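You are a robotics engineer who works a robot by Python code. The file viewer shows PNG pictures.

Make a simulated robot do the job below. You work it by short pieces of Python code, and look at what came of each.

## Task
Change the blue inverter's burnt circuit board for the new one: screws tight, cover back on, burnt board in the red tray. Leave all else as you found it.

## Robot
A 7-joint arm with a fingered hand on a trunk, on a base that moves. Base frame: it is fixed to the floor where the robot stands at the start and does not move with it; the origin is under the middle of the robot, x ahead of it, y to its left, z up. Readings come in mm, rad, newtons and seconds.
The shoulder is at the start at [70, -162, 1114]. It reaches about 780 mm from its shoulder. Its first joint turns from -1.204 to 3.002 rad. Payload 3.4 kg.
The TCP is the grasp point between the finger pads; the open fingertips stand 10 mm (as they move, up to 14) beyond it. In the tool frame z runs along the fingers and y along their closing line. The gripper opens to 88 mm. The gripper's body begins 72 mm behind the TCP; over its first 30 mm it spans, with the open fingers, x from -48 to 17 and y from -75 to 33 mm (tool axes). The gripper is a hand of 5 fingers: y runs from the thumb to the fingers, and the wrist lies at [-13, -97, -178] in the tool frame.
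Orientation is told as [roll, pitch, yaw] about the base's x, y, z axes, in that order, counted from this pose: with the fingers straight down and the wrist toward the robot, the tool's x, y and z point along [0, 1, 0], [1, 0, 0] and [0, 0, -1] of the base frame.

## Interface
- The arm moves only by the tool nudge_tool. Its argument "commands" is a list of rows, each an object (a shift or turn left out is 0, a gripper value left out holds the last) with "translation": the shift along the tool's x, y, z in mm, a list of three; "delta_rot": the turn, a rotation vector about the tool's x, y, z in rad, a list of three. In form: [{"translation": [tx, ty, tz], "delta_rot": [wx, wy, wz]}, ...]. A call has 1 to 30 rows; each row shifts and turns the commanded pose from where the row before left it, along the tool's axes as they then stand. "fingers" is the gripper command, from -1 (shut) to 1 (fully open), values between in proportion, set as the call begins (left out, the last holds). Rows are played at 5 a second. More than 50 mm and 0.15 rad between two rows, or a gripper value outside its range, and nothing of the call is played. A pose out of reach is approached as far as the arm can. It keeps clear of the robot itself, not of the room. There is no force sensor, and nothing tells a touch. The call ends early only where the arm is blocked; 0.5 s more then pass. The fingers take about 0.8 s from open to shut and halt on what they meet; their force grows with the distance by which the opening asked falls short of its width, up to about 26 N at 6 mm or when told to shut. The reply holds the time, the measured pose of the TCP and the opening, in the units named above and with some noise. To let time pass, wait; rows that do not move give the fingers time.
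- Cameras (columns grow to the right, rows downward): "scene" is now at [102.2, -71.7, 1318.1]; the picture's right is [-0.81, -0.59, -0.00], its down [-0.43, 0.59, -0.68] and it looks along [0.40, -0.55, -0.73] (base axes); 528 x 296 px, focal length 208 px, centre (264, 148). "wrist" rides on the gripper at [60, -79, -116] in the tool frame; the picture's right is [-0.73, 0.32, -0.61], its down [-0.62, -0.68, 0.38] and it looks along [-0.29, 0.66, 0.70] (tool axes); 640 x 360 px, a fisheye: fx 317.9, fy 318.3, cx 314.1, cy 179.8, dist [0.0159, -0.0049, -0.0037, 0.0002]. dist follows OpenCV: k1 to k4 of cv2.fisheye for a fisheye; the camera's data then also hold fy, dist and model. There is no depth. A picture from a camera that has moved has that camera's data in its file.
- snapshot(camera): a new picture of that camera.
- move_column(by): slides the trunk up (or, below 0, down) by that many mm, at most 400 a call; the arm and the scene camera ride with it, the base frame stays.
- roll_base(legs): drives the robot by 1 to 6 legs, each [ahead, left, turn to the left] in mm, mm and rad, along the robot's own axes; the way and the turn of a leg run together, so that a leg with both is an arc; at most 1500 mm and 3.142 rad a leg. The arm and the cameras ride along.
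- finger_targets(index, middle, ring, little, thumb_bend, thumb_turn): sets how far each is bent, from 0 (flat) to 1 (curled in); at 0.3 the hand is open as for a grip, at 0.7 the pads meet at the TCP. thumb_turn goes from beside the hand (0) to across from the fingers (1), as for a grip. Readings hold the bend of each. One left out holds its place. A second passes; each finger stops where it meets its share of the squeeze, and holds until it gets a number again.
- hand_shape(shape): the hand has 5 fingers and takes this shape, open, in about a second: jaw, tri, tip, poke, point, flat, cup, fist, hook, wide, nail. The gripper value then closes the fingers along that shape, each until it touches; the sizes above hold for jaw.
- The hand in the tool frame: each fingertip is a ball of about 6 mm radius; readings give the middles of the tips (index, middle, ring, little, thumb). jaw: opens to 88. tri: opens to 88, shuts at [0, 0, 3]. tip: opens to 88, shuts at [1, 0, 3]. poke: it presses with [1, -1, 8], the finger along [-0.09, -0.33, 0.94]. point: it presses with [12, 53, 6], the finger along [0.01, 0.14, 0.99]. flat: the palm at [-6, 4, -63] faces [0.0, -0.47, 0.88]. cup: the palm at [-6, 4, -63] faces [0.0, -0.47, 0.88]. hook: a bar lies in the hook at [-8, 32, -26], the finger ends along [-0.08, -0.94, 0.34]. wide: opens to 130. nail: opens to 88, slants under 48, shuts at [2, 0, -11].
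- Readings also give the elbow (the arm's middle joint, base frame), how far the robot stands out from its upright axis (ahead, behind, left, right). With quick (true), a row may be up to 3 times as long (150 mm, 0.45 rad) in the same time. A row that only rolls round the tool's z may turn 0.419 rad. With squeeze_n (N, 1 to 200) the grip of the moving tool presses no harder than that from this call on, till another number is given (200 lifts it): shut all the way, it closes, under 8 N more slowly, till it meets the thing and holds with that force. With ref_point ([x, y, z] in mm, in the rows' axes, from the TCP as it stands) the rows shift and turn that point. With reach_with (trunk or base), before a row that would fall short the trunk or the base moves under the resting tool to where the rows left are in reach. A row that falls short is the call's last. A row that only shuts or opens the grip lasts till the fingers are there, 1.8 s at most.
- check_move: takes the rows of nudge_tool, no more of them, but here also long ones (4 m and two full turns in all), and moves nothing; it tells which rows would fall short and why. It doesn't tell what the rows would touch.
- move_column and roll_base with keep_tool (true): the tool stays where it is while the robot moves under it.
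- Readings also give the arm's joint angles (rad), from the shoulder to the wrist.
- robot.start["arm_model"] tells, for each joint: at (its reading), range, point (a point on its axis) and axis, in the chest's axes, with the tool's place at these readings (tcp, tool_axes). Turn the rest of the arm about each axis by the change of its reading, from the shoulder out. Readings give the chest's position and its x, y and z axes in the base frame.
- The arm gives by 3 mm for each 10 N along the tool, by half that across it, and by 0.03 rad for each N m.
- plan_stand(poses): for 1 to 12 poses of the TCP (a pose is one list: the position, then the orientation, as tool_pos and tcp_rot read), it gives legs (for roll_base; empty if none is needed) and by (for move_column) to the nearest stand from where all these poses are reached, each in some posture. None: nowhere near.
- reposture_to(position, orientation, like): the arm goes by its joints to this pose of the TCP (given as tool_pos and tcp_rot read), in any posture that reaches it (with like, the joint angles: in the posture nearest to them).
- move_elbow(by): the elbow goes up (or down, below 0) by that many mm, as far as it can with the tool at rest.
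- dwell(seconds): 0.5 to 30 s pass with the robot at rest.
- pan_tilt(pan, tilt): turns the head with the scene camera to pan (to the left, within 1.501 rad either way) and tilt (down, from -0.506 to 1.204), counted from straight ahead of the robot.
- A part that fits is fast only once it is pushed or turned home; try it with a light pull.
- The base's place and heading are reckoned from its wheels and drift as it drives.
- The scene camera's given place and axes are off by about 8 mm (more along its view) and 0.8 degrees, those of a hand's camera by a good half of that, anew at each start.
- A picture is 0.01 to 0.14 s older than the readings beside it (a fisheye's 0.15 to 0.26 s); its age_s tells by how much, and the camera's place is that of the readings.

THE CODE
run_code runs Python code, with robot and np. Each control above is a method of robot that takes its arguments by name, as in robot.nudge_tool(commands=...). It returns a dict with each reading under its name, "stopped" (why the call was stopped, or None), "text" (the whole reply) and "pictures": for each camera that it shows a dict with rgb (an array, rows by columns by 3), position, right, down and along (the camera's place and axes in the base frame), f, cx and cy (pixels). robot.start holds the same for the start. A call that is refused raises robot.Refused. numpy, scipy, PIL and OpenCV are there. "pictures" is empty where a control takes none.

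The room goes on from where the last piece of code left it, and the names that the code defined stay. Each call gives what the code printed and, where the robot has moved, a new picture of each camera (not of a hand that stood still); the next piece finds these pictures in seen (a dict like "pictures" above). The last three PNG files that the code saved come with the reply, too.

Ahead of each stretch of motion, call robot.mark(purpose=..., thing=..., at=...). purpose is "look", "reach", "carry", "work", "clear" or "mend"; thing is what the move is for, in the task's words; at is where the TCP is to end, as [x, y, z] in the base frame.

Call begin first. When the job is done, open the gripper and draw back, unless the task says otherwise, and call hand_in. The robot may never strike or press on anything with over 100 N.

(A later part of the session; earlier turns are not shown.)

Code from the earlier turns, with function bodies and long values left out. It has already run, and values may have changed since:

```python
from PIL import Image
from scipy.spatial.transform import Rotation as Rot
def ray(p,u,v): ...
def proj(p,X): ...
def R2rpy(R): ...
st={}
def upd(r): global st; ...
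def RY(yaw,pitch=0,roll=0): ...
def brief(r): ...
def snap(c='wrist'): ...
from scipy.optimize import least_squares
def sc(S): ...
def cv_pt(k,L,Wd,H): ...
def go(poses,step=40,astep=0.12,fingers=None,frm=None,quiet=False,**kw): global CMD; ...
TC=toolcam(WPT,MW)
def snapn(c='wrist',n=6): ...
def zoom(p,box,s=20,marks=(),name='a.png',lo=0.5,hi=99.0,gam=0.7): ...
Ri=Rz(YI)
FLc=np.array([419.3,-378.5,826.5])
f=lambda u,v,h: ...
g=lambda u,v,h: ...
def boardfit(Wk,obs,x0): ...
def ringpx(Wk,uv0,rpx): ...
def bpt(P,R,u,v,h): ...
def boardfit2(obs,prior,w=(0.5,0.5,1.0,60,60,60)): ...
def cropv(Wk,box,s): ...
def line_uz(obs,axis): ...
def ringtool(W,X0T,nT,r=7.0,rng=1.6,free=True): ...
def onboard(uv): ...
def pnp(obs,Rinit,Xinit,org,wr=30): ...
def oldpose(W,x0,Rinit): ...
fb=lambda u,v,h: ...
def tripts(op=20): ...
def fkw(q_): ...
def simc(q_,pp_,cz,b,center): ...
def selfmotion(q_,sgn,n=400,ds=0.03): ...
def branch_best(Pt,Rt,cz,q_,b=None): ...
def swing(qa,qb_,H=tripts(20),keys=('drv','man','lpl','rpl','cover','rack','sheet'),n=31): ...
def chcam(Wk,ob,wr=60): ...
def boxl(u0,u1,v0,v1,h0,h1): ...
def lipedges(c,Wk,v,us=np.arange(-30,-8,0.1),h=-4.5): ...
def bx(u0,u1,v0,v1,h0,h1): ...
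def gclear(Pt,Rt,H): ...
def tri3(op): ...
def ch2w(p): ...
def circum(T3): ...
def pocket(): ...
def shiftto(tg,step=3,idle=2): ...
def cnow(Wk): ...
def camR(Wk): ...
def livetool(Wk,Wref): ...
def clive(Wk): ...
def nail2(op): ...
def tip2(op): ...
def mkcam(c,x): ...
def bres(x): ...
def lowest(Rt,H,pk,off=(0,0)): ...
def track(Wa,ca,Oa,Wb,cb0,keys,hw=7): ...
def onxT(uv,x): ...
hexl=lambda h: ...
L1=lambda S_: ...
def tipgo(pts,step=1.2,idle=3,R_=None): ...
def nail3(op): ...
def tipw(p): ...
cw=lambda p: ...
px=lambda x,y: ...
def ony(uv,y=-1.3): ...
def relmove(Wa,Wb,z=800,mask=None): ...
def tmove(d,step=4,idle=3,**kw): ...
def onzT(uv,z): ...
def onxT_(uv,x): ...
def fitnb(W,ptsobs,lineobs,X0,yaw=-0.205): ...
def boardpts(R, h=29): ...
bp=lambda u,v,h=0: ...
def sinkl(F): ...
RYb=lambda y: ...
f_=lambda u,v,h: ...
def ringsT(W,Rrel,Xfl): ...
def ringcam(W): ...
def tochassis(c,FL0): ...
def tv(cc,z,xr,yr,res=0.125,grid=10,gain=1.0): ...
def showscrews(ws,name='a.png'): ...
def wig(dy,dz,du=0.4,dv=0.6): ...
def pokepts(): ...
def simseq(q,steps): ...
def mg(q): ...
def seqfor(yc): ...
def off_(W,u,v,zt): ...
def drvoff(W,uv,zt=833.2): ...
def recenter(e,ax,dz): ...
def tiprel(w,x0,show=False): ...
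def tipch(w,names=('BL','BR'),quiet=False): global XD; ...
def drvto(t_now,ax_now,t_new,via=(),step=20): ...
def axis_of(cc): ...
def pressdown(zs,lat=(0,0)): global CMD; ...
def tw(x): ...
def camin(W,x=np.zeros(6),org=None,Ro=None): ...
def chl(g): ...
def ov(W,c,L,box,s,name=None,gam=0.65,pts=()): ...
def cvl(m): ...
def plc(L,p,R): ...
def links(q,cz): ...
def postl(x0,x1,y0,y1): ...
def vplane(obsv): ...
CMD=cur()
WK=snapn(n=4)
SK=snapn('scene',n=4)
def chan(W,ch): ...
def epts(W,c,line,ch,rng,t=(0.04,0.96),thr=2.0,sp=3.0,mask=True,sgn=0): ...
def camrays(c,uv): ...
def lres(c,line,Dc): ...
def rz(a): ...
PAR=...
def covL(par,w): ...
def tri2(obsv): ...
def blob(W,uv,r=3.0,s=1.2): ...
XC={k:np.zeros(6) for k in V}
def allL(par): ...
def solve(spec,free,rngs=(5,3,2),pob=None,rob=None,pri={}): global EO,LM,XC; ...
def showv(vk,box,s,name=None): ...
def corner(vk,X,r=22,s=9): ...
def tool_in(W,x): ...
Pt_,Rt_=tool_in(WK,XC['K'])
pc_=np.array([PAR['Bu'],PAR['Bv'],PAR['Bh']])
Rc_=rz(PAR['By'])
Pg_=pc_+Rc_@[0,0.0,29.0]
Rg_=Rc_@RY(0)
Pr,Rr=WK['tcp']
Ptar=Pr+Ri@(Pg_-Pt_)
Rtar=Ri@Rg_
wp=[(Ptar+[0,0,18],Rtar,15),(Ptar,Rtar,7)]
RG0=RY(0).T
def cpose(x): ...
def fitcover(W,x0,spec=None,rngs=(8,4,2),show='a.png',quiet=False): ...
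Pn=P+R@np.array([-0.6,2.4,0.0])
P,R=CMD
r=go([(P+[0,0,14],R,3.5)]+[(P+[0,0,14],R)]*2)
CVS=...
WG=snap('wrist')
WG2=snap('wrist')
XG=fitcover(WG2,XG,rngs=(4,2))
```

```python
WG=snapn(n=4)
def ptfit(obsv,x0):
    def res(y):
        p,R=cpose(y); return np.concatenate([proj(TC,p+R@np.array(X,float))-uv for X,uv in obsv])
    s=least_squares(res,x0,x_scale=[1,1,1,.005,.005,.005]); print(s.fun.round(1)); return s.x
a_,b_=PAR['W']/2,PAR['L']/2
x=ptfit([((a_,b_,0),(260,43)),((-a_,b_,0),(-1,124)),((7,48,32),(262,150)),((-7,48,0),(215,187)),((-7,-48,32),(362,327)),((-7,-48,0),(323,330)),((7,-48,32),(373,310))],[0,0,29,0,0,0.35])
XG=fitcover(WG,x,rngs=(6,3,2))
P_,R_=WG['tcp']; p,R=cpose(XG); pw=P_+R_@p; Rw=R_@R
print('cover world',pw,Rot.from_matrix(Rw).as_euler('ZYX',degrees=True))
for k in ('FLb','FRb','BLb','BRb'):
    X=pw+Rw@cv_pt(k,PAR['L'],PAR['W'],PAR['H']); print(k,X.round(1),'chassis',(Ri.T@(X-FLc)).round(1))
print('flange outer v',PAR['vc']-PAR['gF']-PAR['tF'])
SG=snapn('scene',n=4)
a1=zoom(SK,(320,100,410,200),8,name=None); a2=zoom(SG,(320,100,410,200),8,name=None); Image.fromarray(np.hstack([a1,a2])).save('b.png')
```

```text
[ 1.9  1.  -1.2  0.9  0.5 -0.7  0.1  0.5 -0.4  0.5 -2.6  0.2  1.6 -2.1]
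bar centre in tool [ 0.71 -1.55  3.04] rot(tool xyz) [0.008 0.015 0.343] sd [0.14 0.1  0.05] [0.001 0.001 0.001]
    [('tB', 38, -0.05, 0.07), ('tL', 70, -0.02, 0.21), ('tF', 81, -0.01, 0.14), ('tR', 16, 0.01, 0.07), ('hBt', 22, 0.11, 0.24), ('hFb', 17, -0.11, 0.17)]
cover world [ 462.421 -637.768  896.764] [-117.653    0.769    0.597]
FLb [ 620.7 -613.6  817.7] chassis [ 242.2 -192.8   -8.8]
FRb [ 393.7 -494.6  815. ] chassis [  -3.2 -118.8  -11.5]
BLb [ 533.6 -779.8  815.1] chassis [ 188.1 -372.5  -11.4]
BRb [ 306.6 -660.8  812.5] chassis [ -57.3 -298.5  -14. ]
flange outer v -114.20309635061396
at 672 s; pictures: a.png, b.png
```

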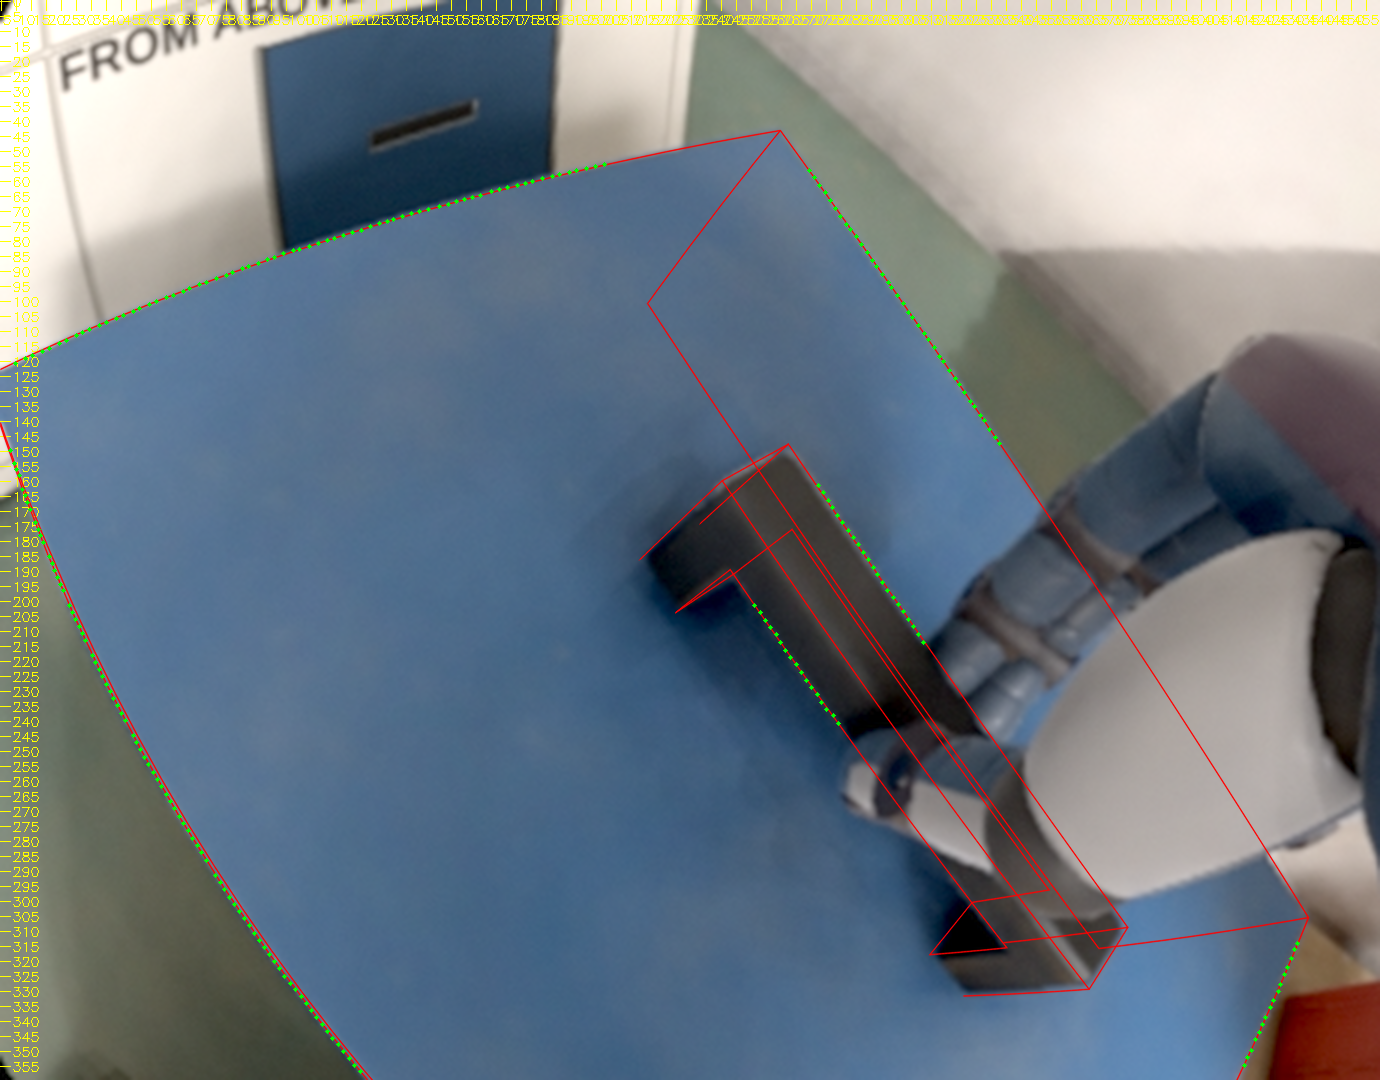

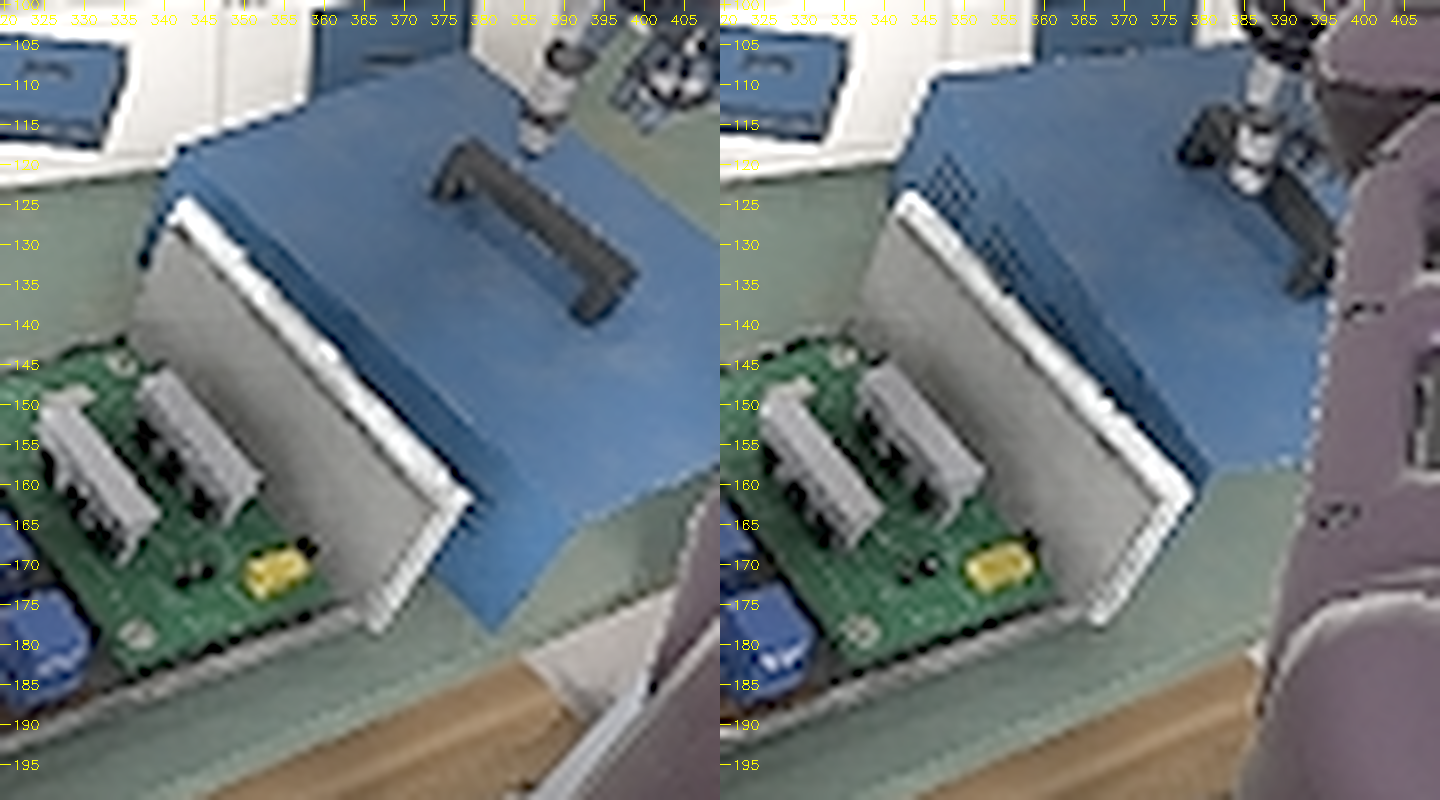

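```python
P,R=CMD
Rn=rz(0.36)@R
r=go([(P,Rn)]+[(P,Rn)]*3,astep=0.05); print(r['fingertips'],r['bend'],r['time_s'])
for i in range(3):
    WG=snap('wrist'); XG=fitcover(WG,XG,rngs=(10,5,2),show='a.png' if i==2 else None,quiet=i<2)
```

```text
stop None t 674.8 pos [461.4, -639.5, 927.0] rot [-0.008, 0.001, -1.351] w 8.7 q [1.389, 1.33, -2.058, 0.702, 1.475, -0.67, 1.014] elb [265.1, -365.3, 1205.8]
[[13.1, 9.6, 3.2], [-11.9, 8.7, 2.0], [-21.0, -4.1, -54.7], [-30.8, -5.1, -59.7], [1.8, -12.8, 2.1]] [0.65, 0.68, 1.0, 1.0, 0.64, 1.0] 674.8
bar centre in tool [11.07 26.1  14.21] rot(tool xyz) [ 0.14  -0.006  0.148] sd [0.32 0.2  0.13] [0.001 0.003 0.002]
bar centre in tool [-1.16 20.12  6.39] rot(tool xyz) [ 0.164  0.134 -0.045] sd [0.28 0.33 0.32] [0.002 0.003 0.002]
bar centre in tool [-1.31 20.05  6.23] rot(tool xyz) [ 0.165  0.135 -0.046] sd [0.28 0.33 0.32] [0.002 0.003 0.002]
    [('tB', 55, -0.02, 0.17), ('tL', 64, -0.02, 0.13), ('tR', 10, 0.1, 1.39), ('hFb', 13, -0.02, 0.87)]
at 675 s; pictures: scene, wrist, a.png
```

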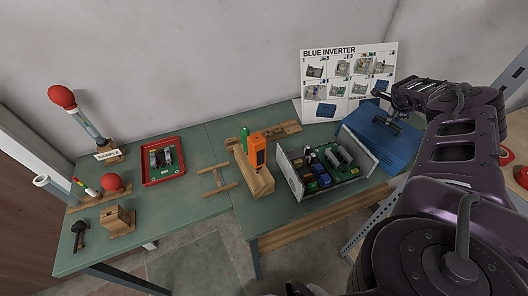

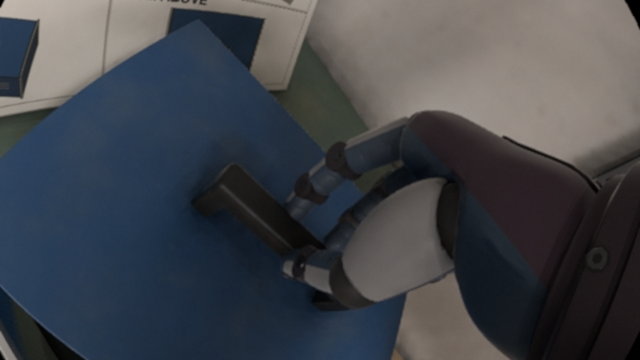

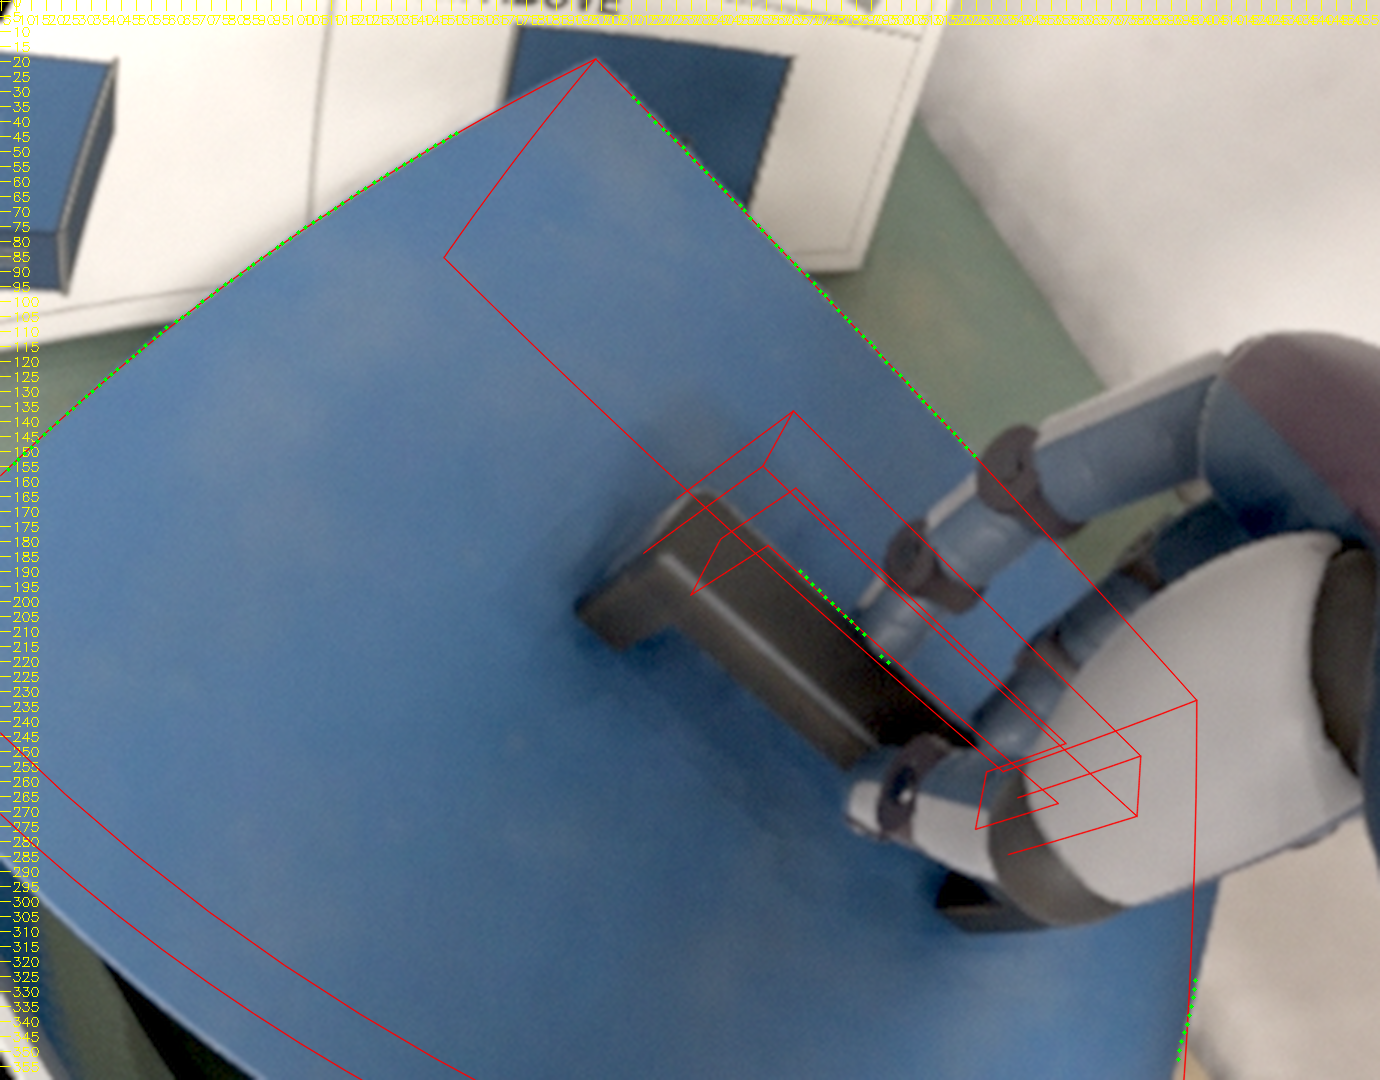

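```python
WG=snapn(n=4); print(st['time_s'], robot.snapshot(camera='wrist').get('time_s'))
x=ptfit([((a_,b_,0),(198,19)),((7,48,32),(233,163)),((-7,48,0),(192,202)),((-7,-48,0),(323,310)),((-7,38,0),(206,216))],[0,0,29,0,0,0.0])
XG=fitcover(WG,x,rngs=(10,5,3,2))
def cworld(W,x):
    P_,R_=W['tcp']; p,R=cpose(x); pw=P_+R_@p; Rw=R_@R
    print('cover world',pw,Rot.from_matrix(Rw).as_euler('ZYX',degrees=True))
    for k in ('FLb','FRb','BLb','BRb'):
        X=pw+Rw@cv_pt(k,PAR['L'],PAR['W'],PAR['H']); print(k,X.round(1),'chassis',(Ri.T@(X-FLc)).round(1))
    return pw,Rw
pw,Rw=cworld(WG,XG)
SG=snapn('scene',n=4); ov(SG,sc(SG),plc(cvl(PAR),pw,Rw),(320,85,440,200),8,'b.png')
```

```text
674.8 None
[ 1.2 -0.   0.2 -1.8 -1.1  2.  -0.2 -1.4  0.1  1.2]
bar centre in tool [ 3.37 -2.84  6.43] rot(tool xyz) [0.004 0.087 0.029] sd [0.09 0.07 0.05] [0.001 0.001 0.001]
    [('tB', 54, 0.02, 0.18), ('tL', 57, 0.02, 0.12), ('tF', 35, -0.07, 0.24), ('tR', 12, -0.02, 0.09), ('hBt', 20, 0.06, 0.34), ('hFb', 17, 0.01, 0.09)]
cover world [ 466.045 -635.435  894.127] [-79.075   0.369   4.531]
FLb [ 579.9 -517.4  823.4] chassis [ 184.  -106.1   -3.1]
FRb [ 329.1 -565.7  803.2] chassis [ -53.3 -200.9  -23.3]
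BLb [ 615.5 -701.7  822.2] chassis [ 253.7 -280.3   -4.3]
BRb [ 364.6 -750.   802. ] chassis [  16.5 -375.1  -24.5]
at 675 s; pictures: a.png, b.png
```

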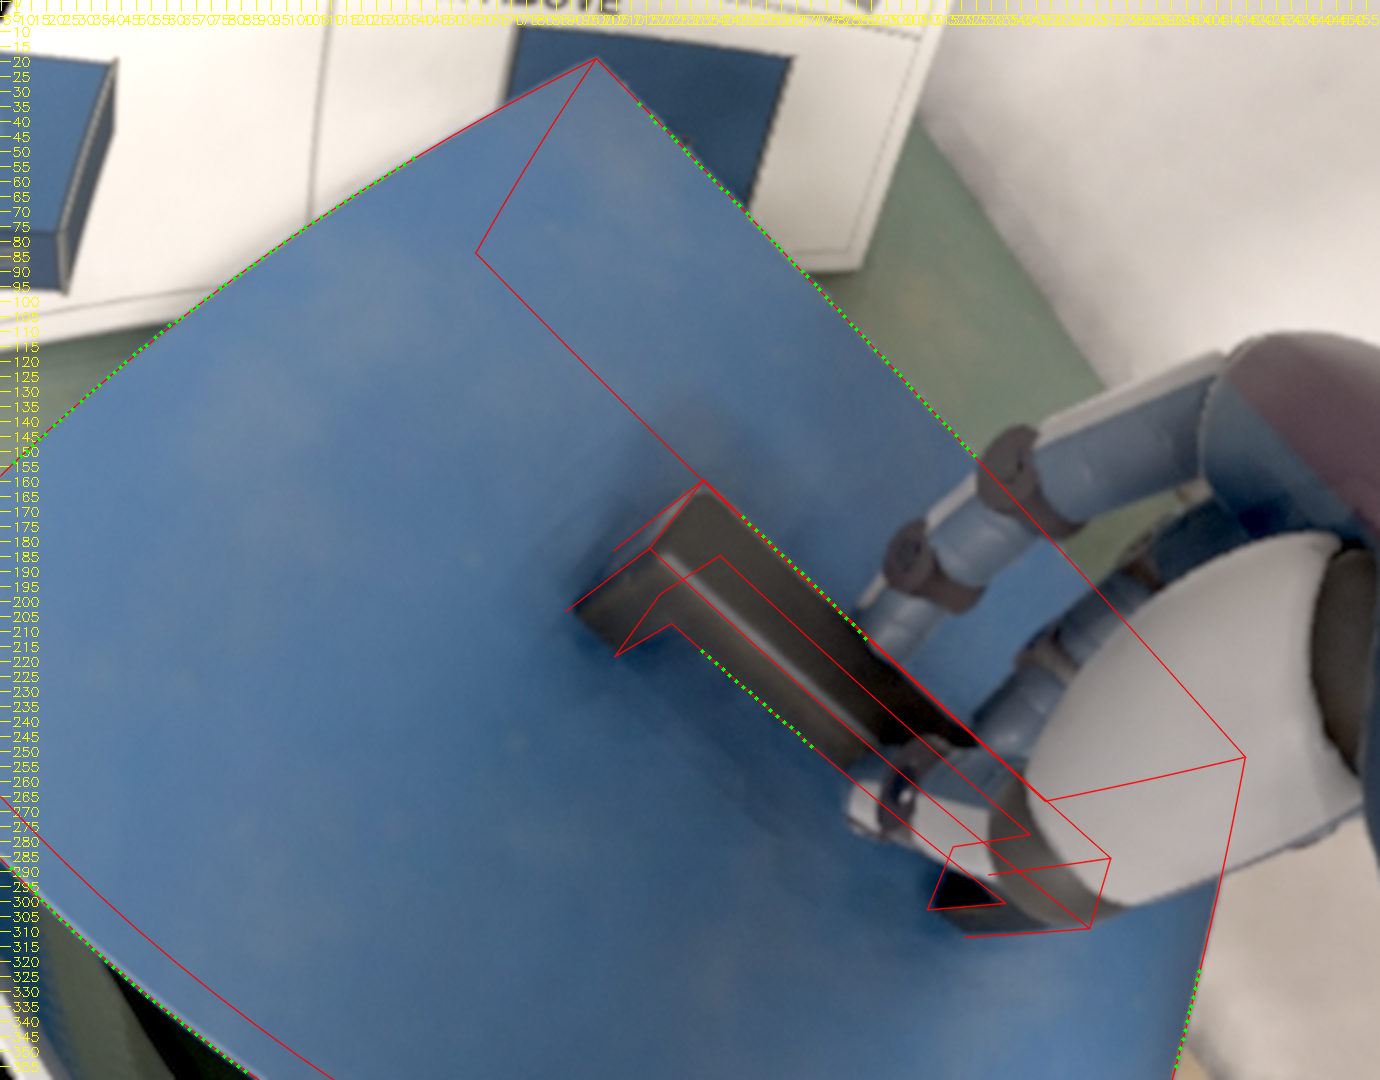

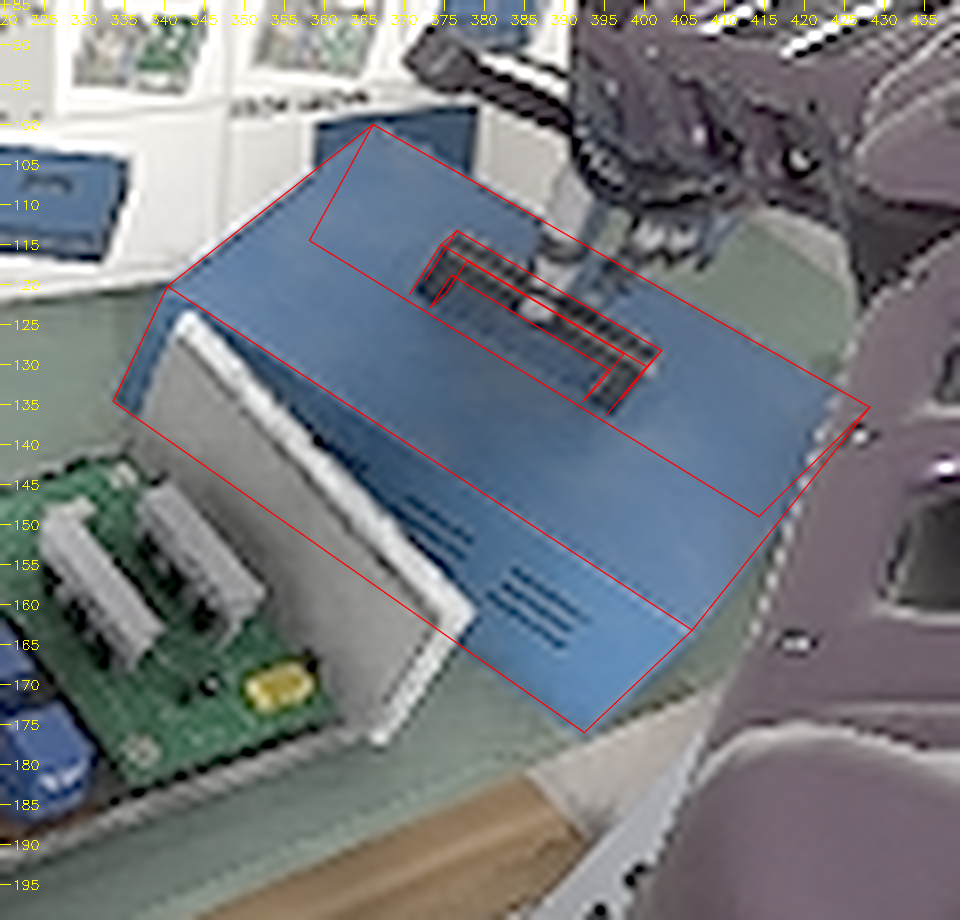

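```python
robot.mark(purpose="mend",thing="cover",at=[464,-637,916])
P,R=CMD; Rn=rz(-0.10)@R
go([(P+[0,0,-10.5],Rn,2.7),(P+[0,0,-10.5],Rn)],astep=0.03)
P,R=CMD
go([(P,R)]*2+[(P+[0,0,24],R,12)],fingers=-0.1)
r=upd(robot.finger_targets(index=0.52,middle=0.52,ring=0.52,little=0.36,thumb_bend=0.52,thumb_turn=1.0)); brief(r); print(r['fingertips'],r['bend'])
WG=snapn(n=4)
P_,R_=WG['tcp']; x0=np.r_[R_.T@(np.array([463,-637,884.])-P_),0,0,0.0]
XG=fitcover(WG,x0,rngs=(16,10,5,3,2)); pw,Rw=cworld(WG,XG)
```

```text
stop None t 676.3 pos [461.2, -639.1, 917.7] rot [-0.004, 0.004, -1.45] w 9.1 q [1.339, 1.278, -2.061, 0.637, 1.496, -0.698, 1.108] elb [277.4, -357.5, 1198.5]
stop None t 678.4 pos [460.3, -638.3, 941.3] rot [-0.002, 0.006, -1.448] w 40.1 q [1.438, 1.33, -2.047, 0.712, 1.405, -0.766, 1.117] elb [268.7, -363.7, 1216.0]
stop None t 679.6 pos [460.2, -638.6, 941.1] rot [-0.002, 0.006, -1.448] w 38.2 q [1.438, 1.33, -2.047, 0.71, 1.405, -0.766, 1.117] elb [268.7, -363.7, 1216.0]
[[5.3, 25.6, 3.0], [-8.9, 26.0, 3.6], [-21.8, 8.3, -18.2], [-31.4, 5.0, -28.8], [0.1, -27.2, 2.1]] [0.52, 0.52, 0.75, 0.78, 0.51, 1.0]
bar centre in tool [ 2.67 -2.55 30.06] rot(tool xyz) [-0.003  0.002  0.052] sd [0.11 0.07 0.06] [0.001 0.001 0.001]
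    [('tB', 50, -0.02, 0.14), ('tL', 59, 0.04, 0.17), ('tF', 44, -0.02, 0.13), ('tR', 9, 0.01, 0.03), ('hBt', 19, 0.0, 0.08), ('hFb', 15, 0.04, 0.11)]
cover world [ 462.444 -635.493  884.546] [-85.953   0.181  -0.019]
FLb [ 583.6 -532.6  803.1] chassis [ 190.4 -120.3  -23.4]
FRb [ 328.  -550.7  803.2] chassis [ -57.2 -186.3  -23.3]
BLb [ 596.8 -719.8  802.5] chassis [ 238.8 -301.6  -24. ]
BRb [ 341.2 -737.9  802.6] chassis [  -8.8 -367.7  -23.9]
at 680 s; pictures: scene, wrist, a.png
```

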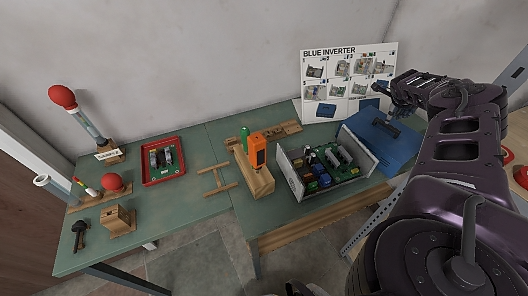

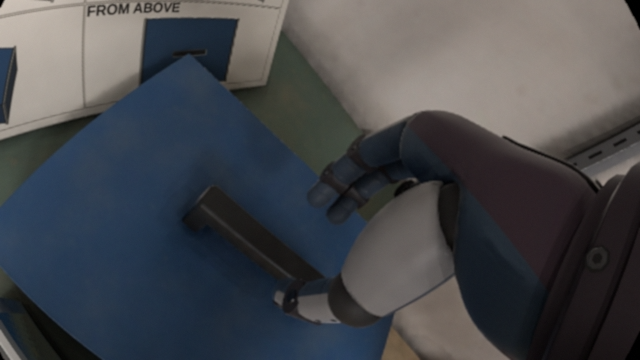

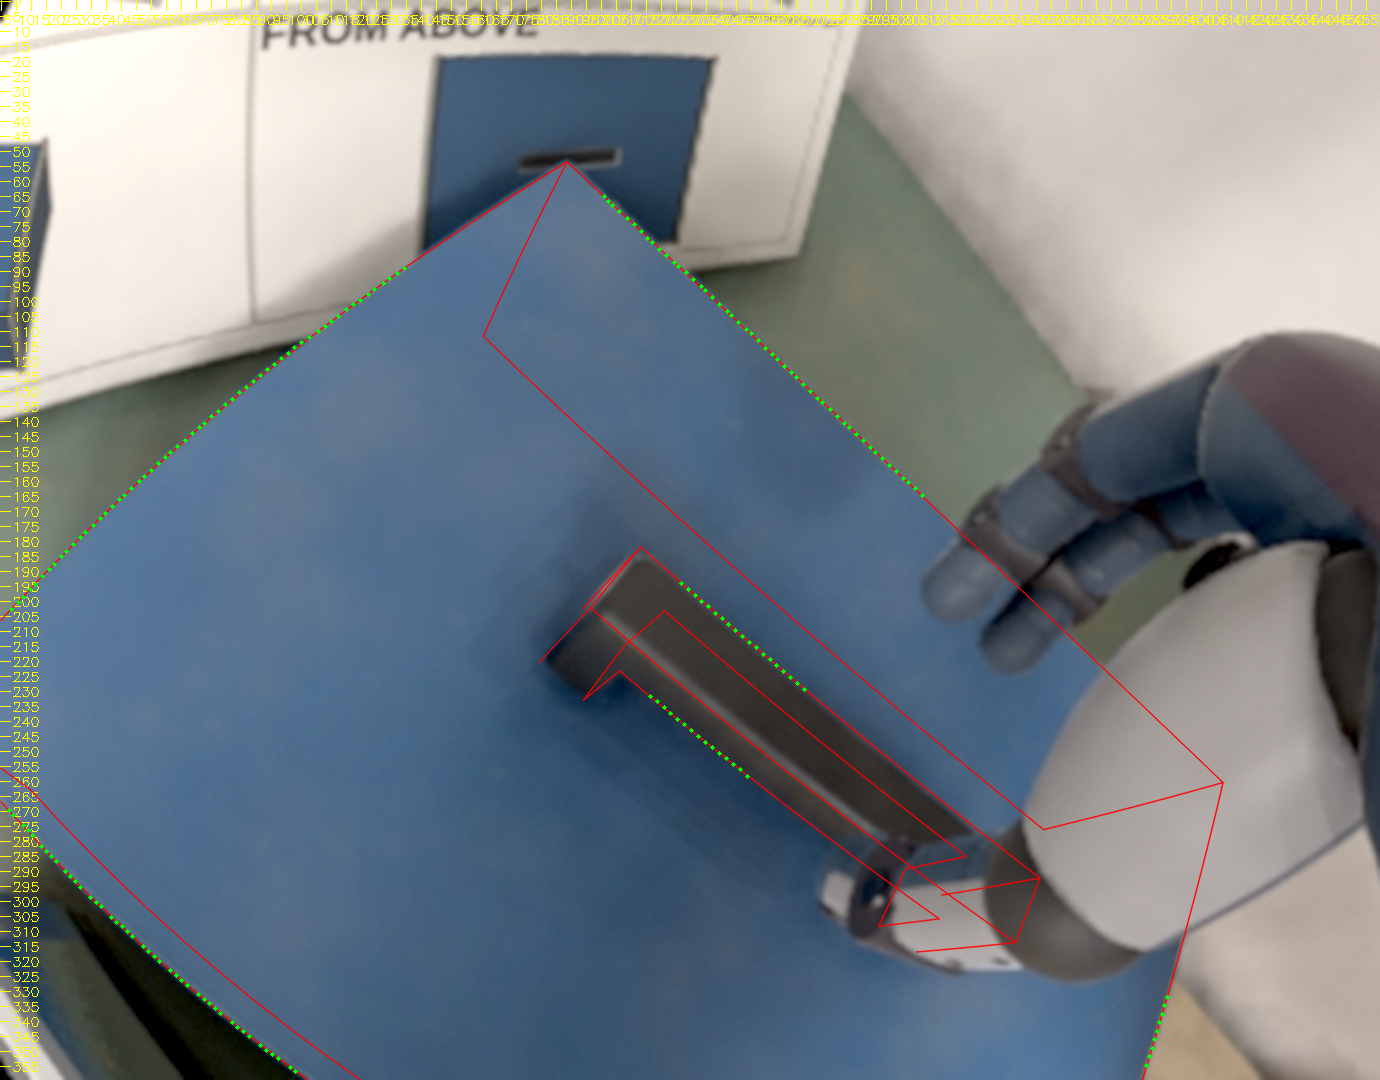

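```python
def regrip_pose(x,bar):
    """shift of the commanded pose that puts the bar centre at 'bar' in the tool frame, square to the cover"""
    P,R=CMD; p,Rc=cpose(x); bw=P+R@(p+Rc@[0,0,26.5]); yaw=Rot.from_matrix(R@Rc).as_euler('ZYX')[0]; Rn=RY(yaw)
    return bw-Rn@np.array(bar,float),Rn
Pn,Rn=regrip_pose(XG,(-1.0,-1.2,-14.0)); print(Pn,R2rpy(Rn))
robot.mark(purpose="mend",thing="cover",at=Pn.round().tolist())
wp=[(Pn+[0,0,26],Rn,10),(Pn+[0,0,5],Rn,8),(Pn,Rn,3)]
r=go(wp+[wp[-1]]*3); print(r['fingertips'],r['bend'])
WG=snapn(n=4); XG=fitcover(WG,[-1,-1.2,12.5,0,0,0],rngs=(8,4,2))
```

```text
[ 464.588 -638.661  896.941] [ 0.     0.    -1.499]
stop None t 682.2 pos [464.4, -638.0, 896.5] rot [0.006, 0.002, -1.5] w 38.2 q [1.192, 1.187, -1.991, 0.478, 1.602, -0.677, 1.08] elb [298.1, -345.5, 1175.6]
[[5.3, 25.6, 3.0], [-8.9, 26.0, 3.6], [-22.8, 25.3, 0.0], [-34.1, 31.8, -10.9], [0.1, -27.2, 2.1]] [0.52, 0.52, 0.52, 0.49, 0.51, 1.0]
bar centre in tool [ -1.4   -2.46 -14.13] rot(tool xyz) [ 0.001 -0.004  0.004] sd [0.1  0.08 0.05] [0.001 0.001 0.001]
    [('tB', 49, -0.01, 0.27), ('tL', 63, -0.01, 0.18), ('tF', 27, 0.04, 0.08), ('tR', 21, -0.06, 0.17), ('hBt', 13, 0.1, 0.14), ('hFb', 18, -0.15, 0.1)]
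at 682 s; pictures: scene, wrist, a.png
```

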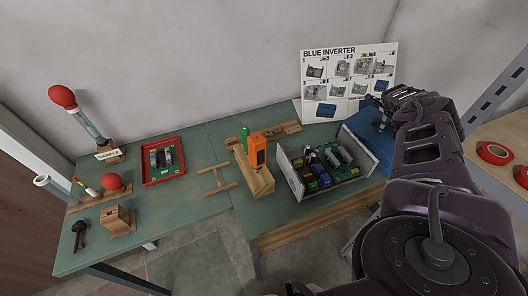

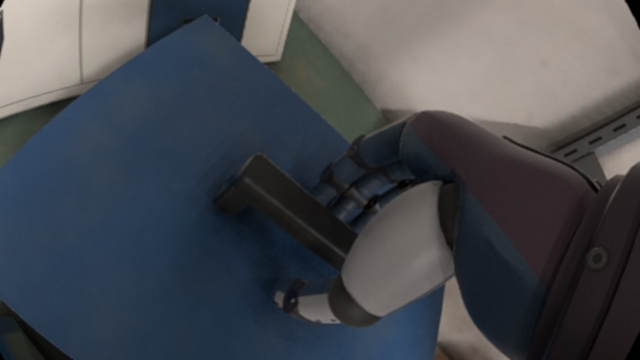

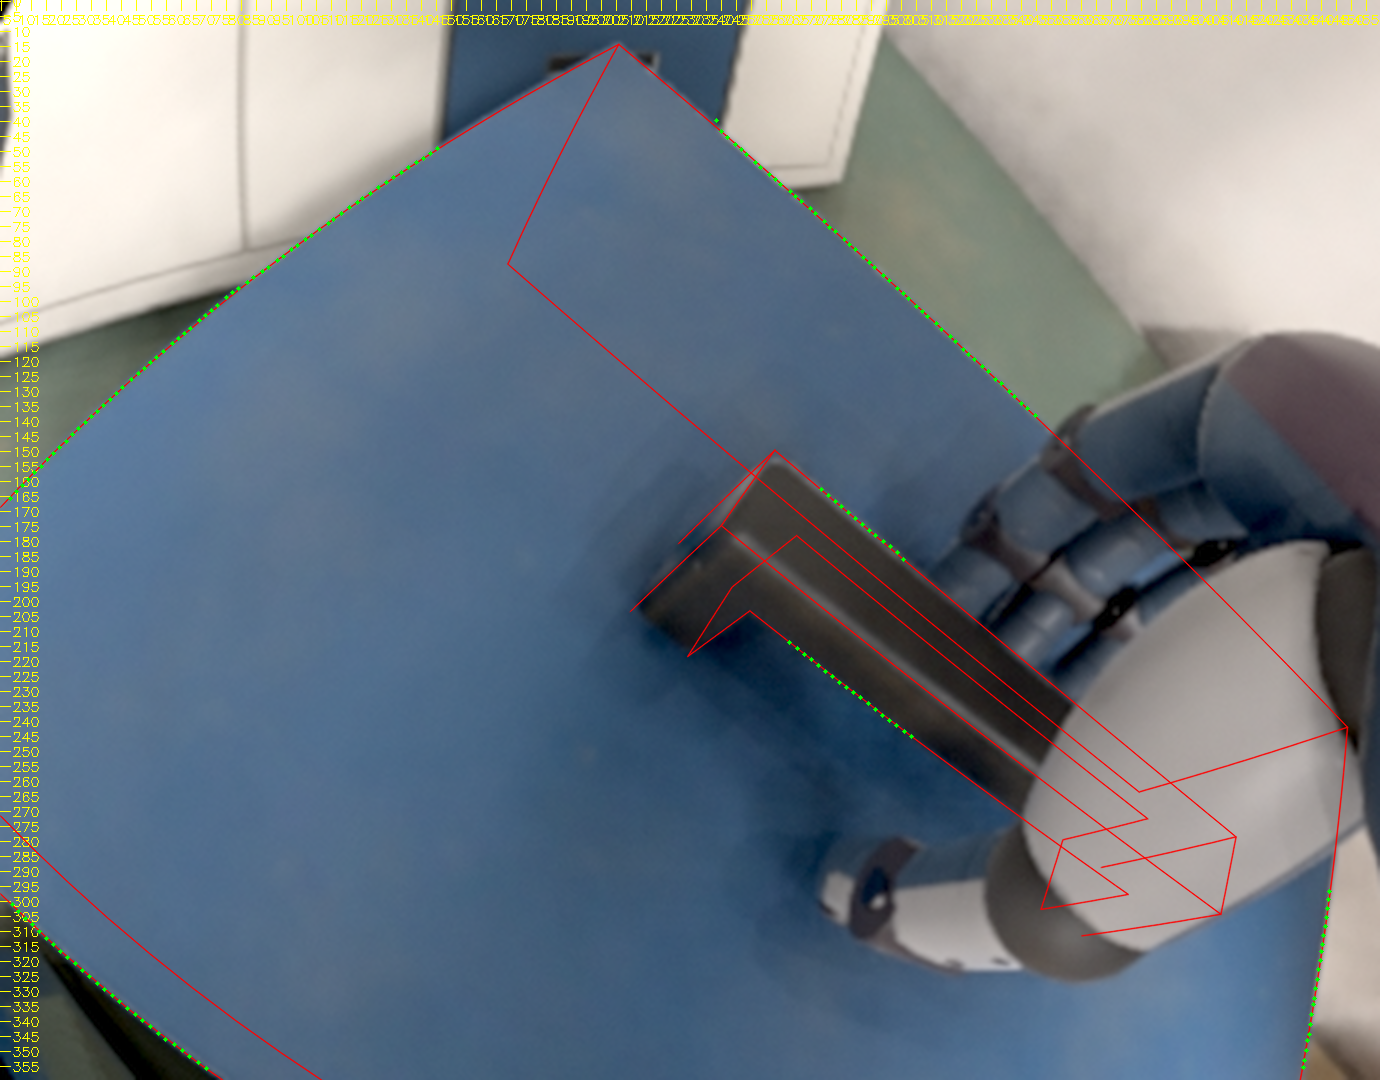

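```python
def onx(uv,x):
    o,d=ray(TC,*uv); return o+d*(x-o[0])/d[0]
tips_=[[5.3,25.6,3.0],[-8.9,26.0,3.6],[0.1,-27.2,2.1]]
print([proj(TC,np.array(t)).round(1) for t in tips_])
a1=zoom(WK,(295,120,395,225),7,[proj(TC,np.array(t)) for t in [[7.8,28.1,2.8],[-6.4,27,2.8]]],name=None,gam=0.6)
a2=zoom(WK,(260,245,360,350),7,[proj(TC,np.array([0.1,-28.9,2.0]))],name=None,gam=0.6)
Image.fromarray(np.hstack([a1,a2])).save('a.png')
```

```text
[array([317.4, 198.1]), array([336., 214.]), array([288.4, 292.1])]
at 682 s; pictures: a.png
```

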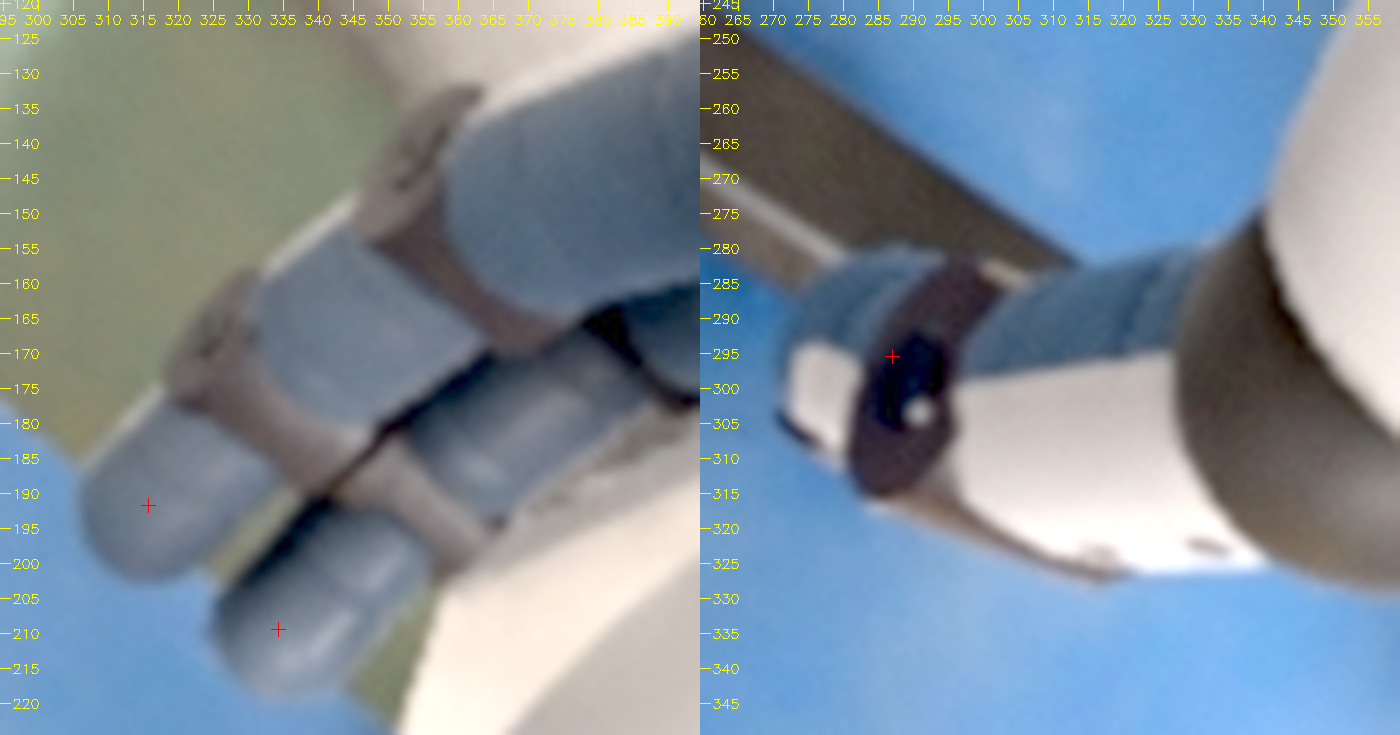

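```python
print('DIP',onx((332,175),8.0),'PIP',onx((362,153),8.0),'thumb IP',onx((289,300),7.5))
r=upd(robot.finger_targets(index=0.675,middle=0.675,ring=0.66,little=0.36,thumb_bend=0.675)); brief(r); print(r['fingertips'],r['bend'])
WG=snapn(n=3); XG=fitcover(WG,XG,rngs=(8,4,2))
```

```text
DIP [ 8.    34.787 -7.599] PIP [  8.     38.435 -28.302] thumb IP [  7.5   -37.118 -15.139]
stop None t 684.3 pos [462.8, -637.8, 898.1] rot [0.006, 0.002, -1.5] w 9.1 q [1.204, 1.196, -1.998, 0.499, 1.587, -0.679, 1.096] elb [297.0, -346.1, 1178.2]
[[5.7, 11.2, 5.4], [-8.9, 9.9, 3.1], [-22.6, 10.9, -0.5], [-36.2, 41.6, -13.0], [-0.2, -14.1, 4.2]] [0.64, 0.67, 0.66, 0.37, 0.68, 1.0]
bar centre in tool [ -1.09  -0.69 -14.08] rot(tool xyz) [ 0.    -0.004  0.004] sd [0.1  0.08 0.05] [0.001 0.001 0.001]
    [('tB', 50, 0.01, 0.14), ('tL', 63, 0.01, 0.15), ('tF', 31, 0.02, 0.09), ('tR', 21, 0.0, 0.13), ('hBt', 13, 0.02, 0.09), ('hFb', 18, -0.06, 0.33)]
at 684 s; pictures: scene, wrist, a.png
```

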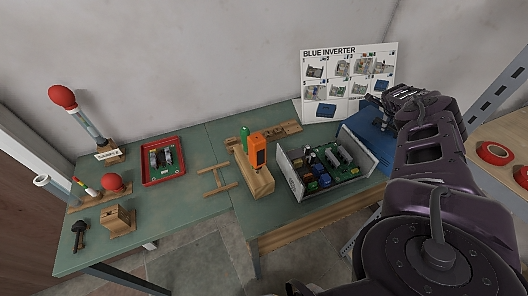

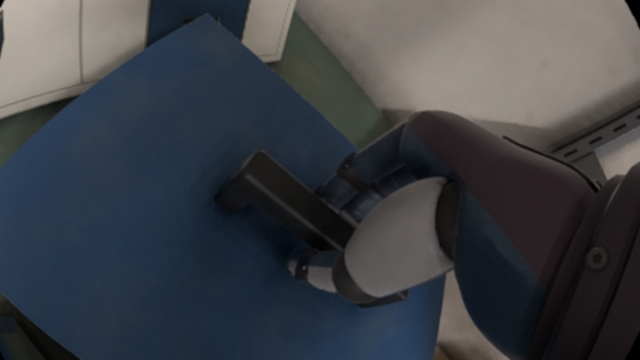

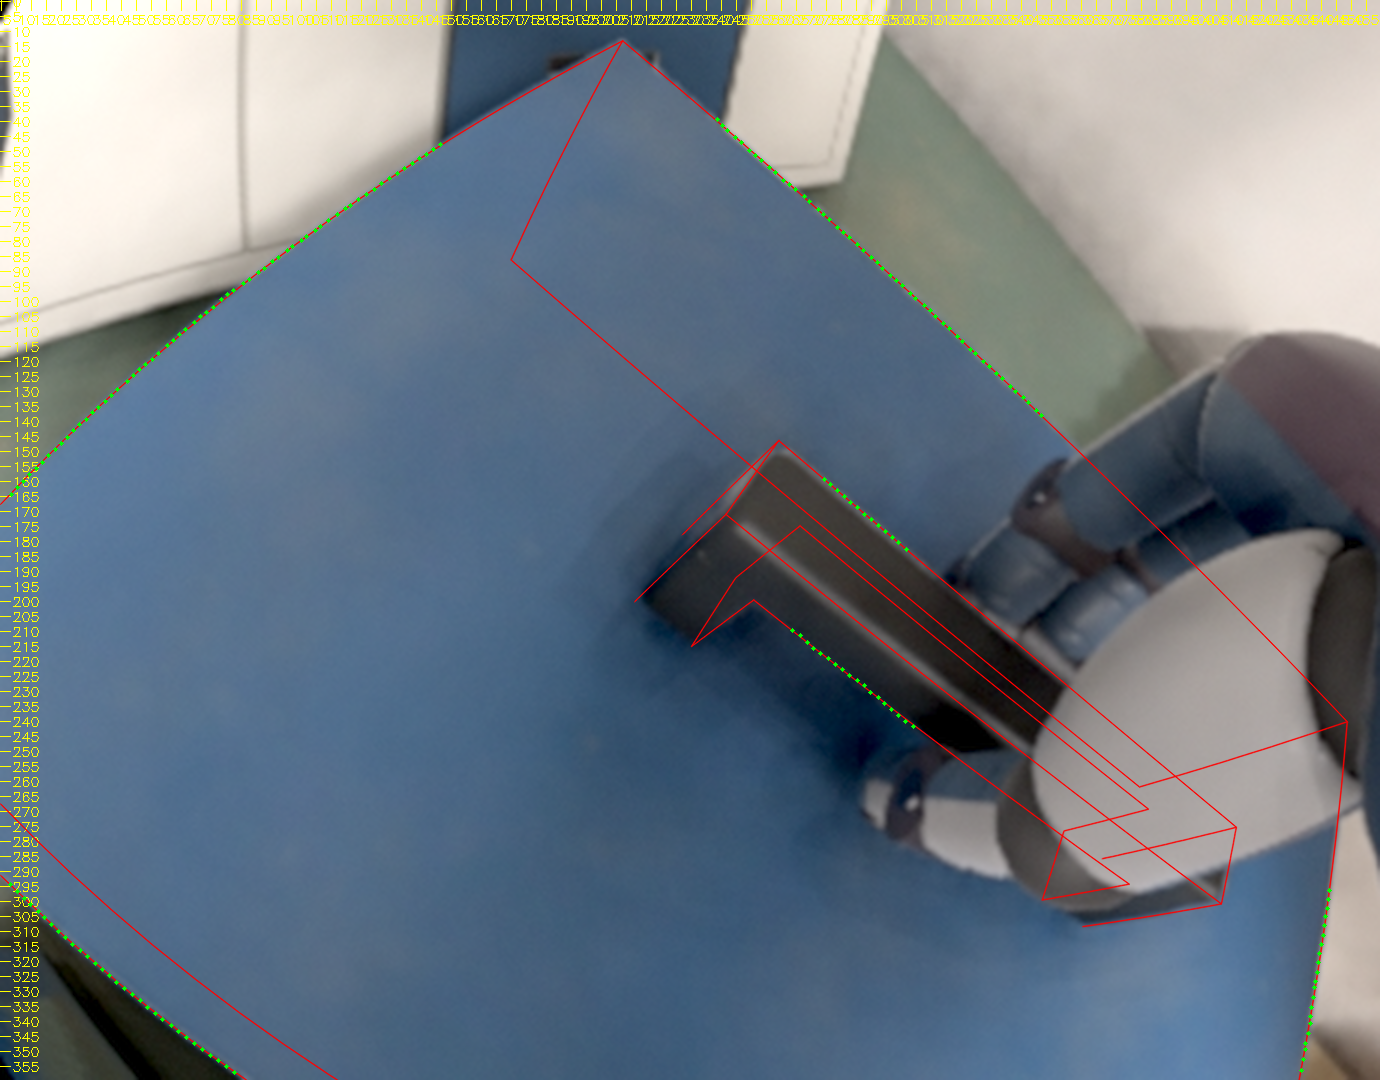

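```python
P,R=CMD
r=go([(P+[0,0,3.2],R,1.6)]+[(P+[0,0,3.2],R)]*2); print(r['fingertips'],r['bend'])
WG=snapn(n=3); XG=fitcover(WG,XG,rngs=(10,5,2)); pw,Rw=cworld(WG,XG)
```

```text
stop None t 685.5 pos [465.4, -638.2, 899.4] rot [0.006, 0.004, -1.5] w 5.3 q [1.225, 1.21, -2.007, 0.531, 1.559, -0.682, 1.121] elb [290.8, -347.0, 1184.4]
[[4.9, 9.2, 3.8], [-8.9, 9.9, 3.1], [-22.6, 10.9, -0.5], [-36.7, 43.0, -12.5], [0.8, -10.3, 2.7]] [0.66, 0.67, 0.67, 0.37, 0.63, 1.0]
bar centre in tool [ -1.23  -1.   -12.17] rot(tool xyz) [-0.    -0.003  0.009] sd [0.1  0.08 0.05] [0.001 0.001 0.001]
    [('tB', 50, -0.01, 0.19), ('tL', 63, -0.01, 0.17), ('tF', 31, 0.03, 0.1), ('tR', 21, -0.02, 0.11), ('hBt', 12, 0.09, 0.08), ('hFb', 18, -0.09, 0.1)]
cover world [ 464.098 -637.24   885.07 ] [-86.488   0.209   0.16 ]
FLb [ 586.5 -535.4  804.1] chassis [ 193.8 -122.5  -22.4]
FRb [ 330.7 -551.1  803.4] chassis [ -54.4 -186.3  -23.1]
BLb [ 598.  -722.7  803.4] chassis [ 240.5 -304.3  -23.1]
BRb [ 342.2 -738.4  802.7] chassis [  -7.8 -368.   -23.8]
at 686 s; pictures: scene, wrist, a.png
```

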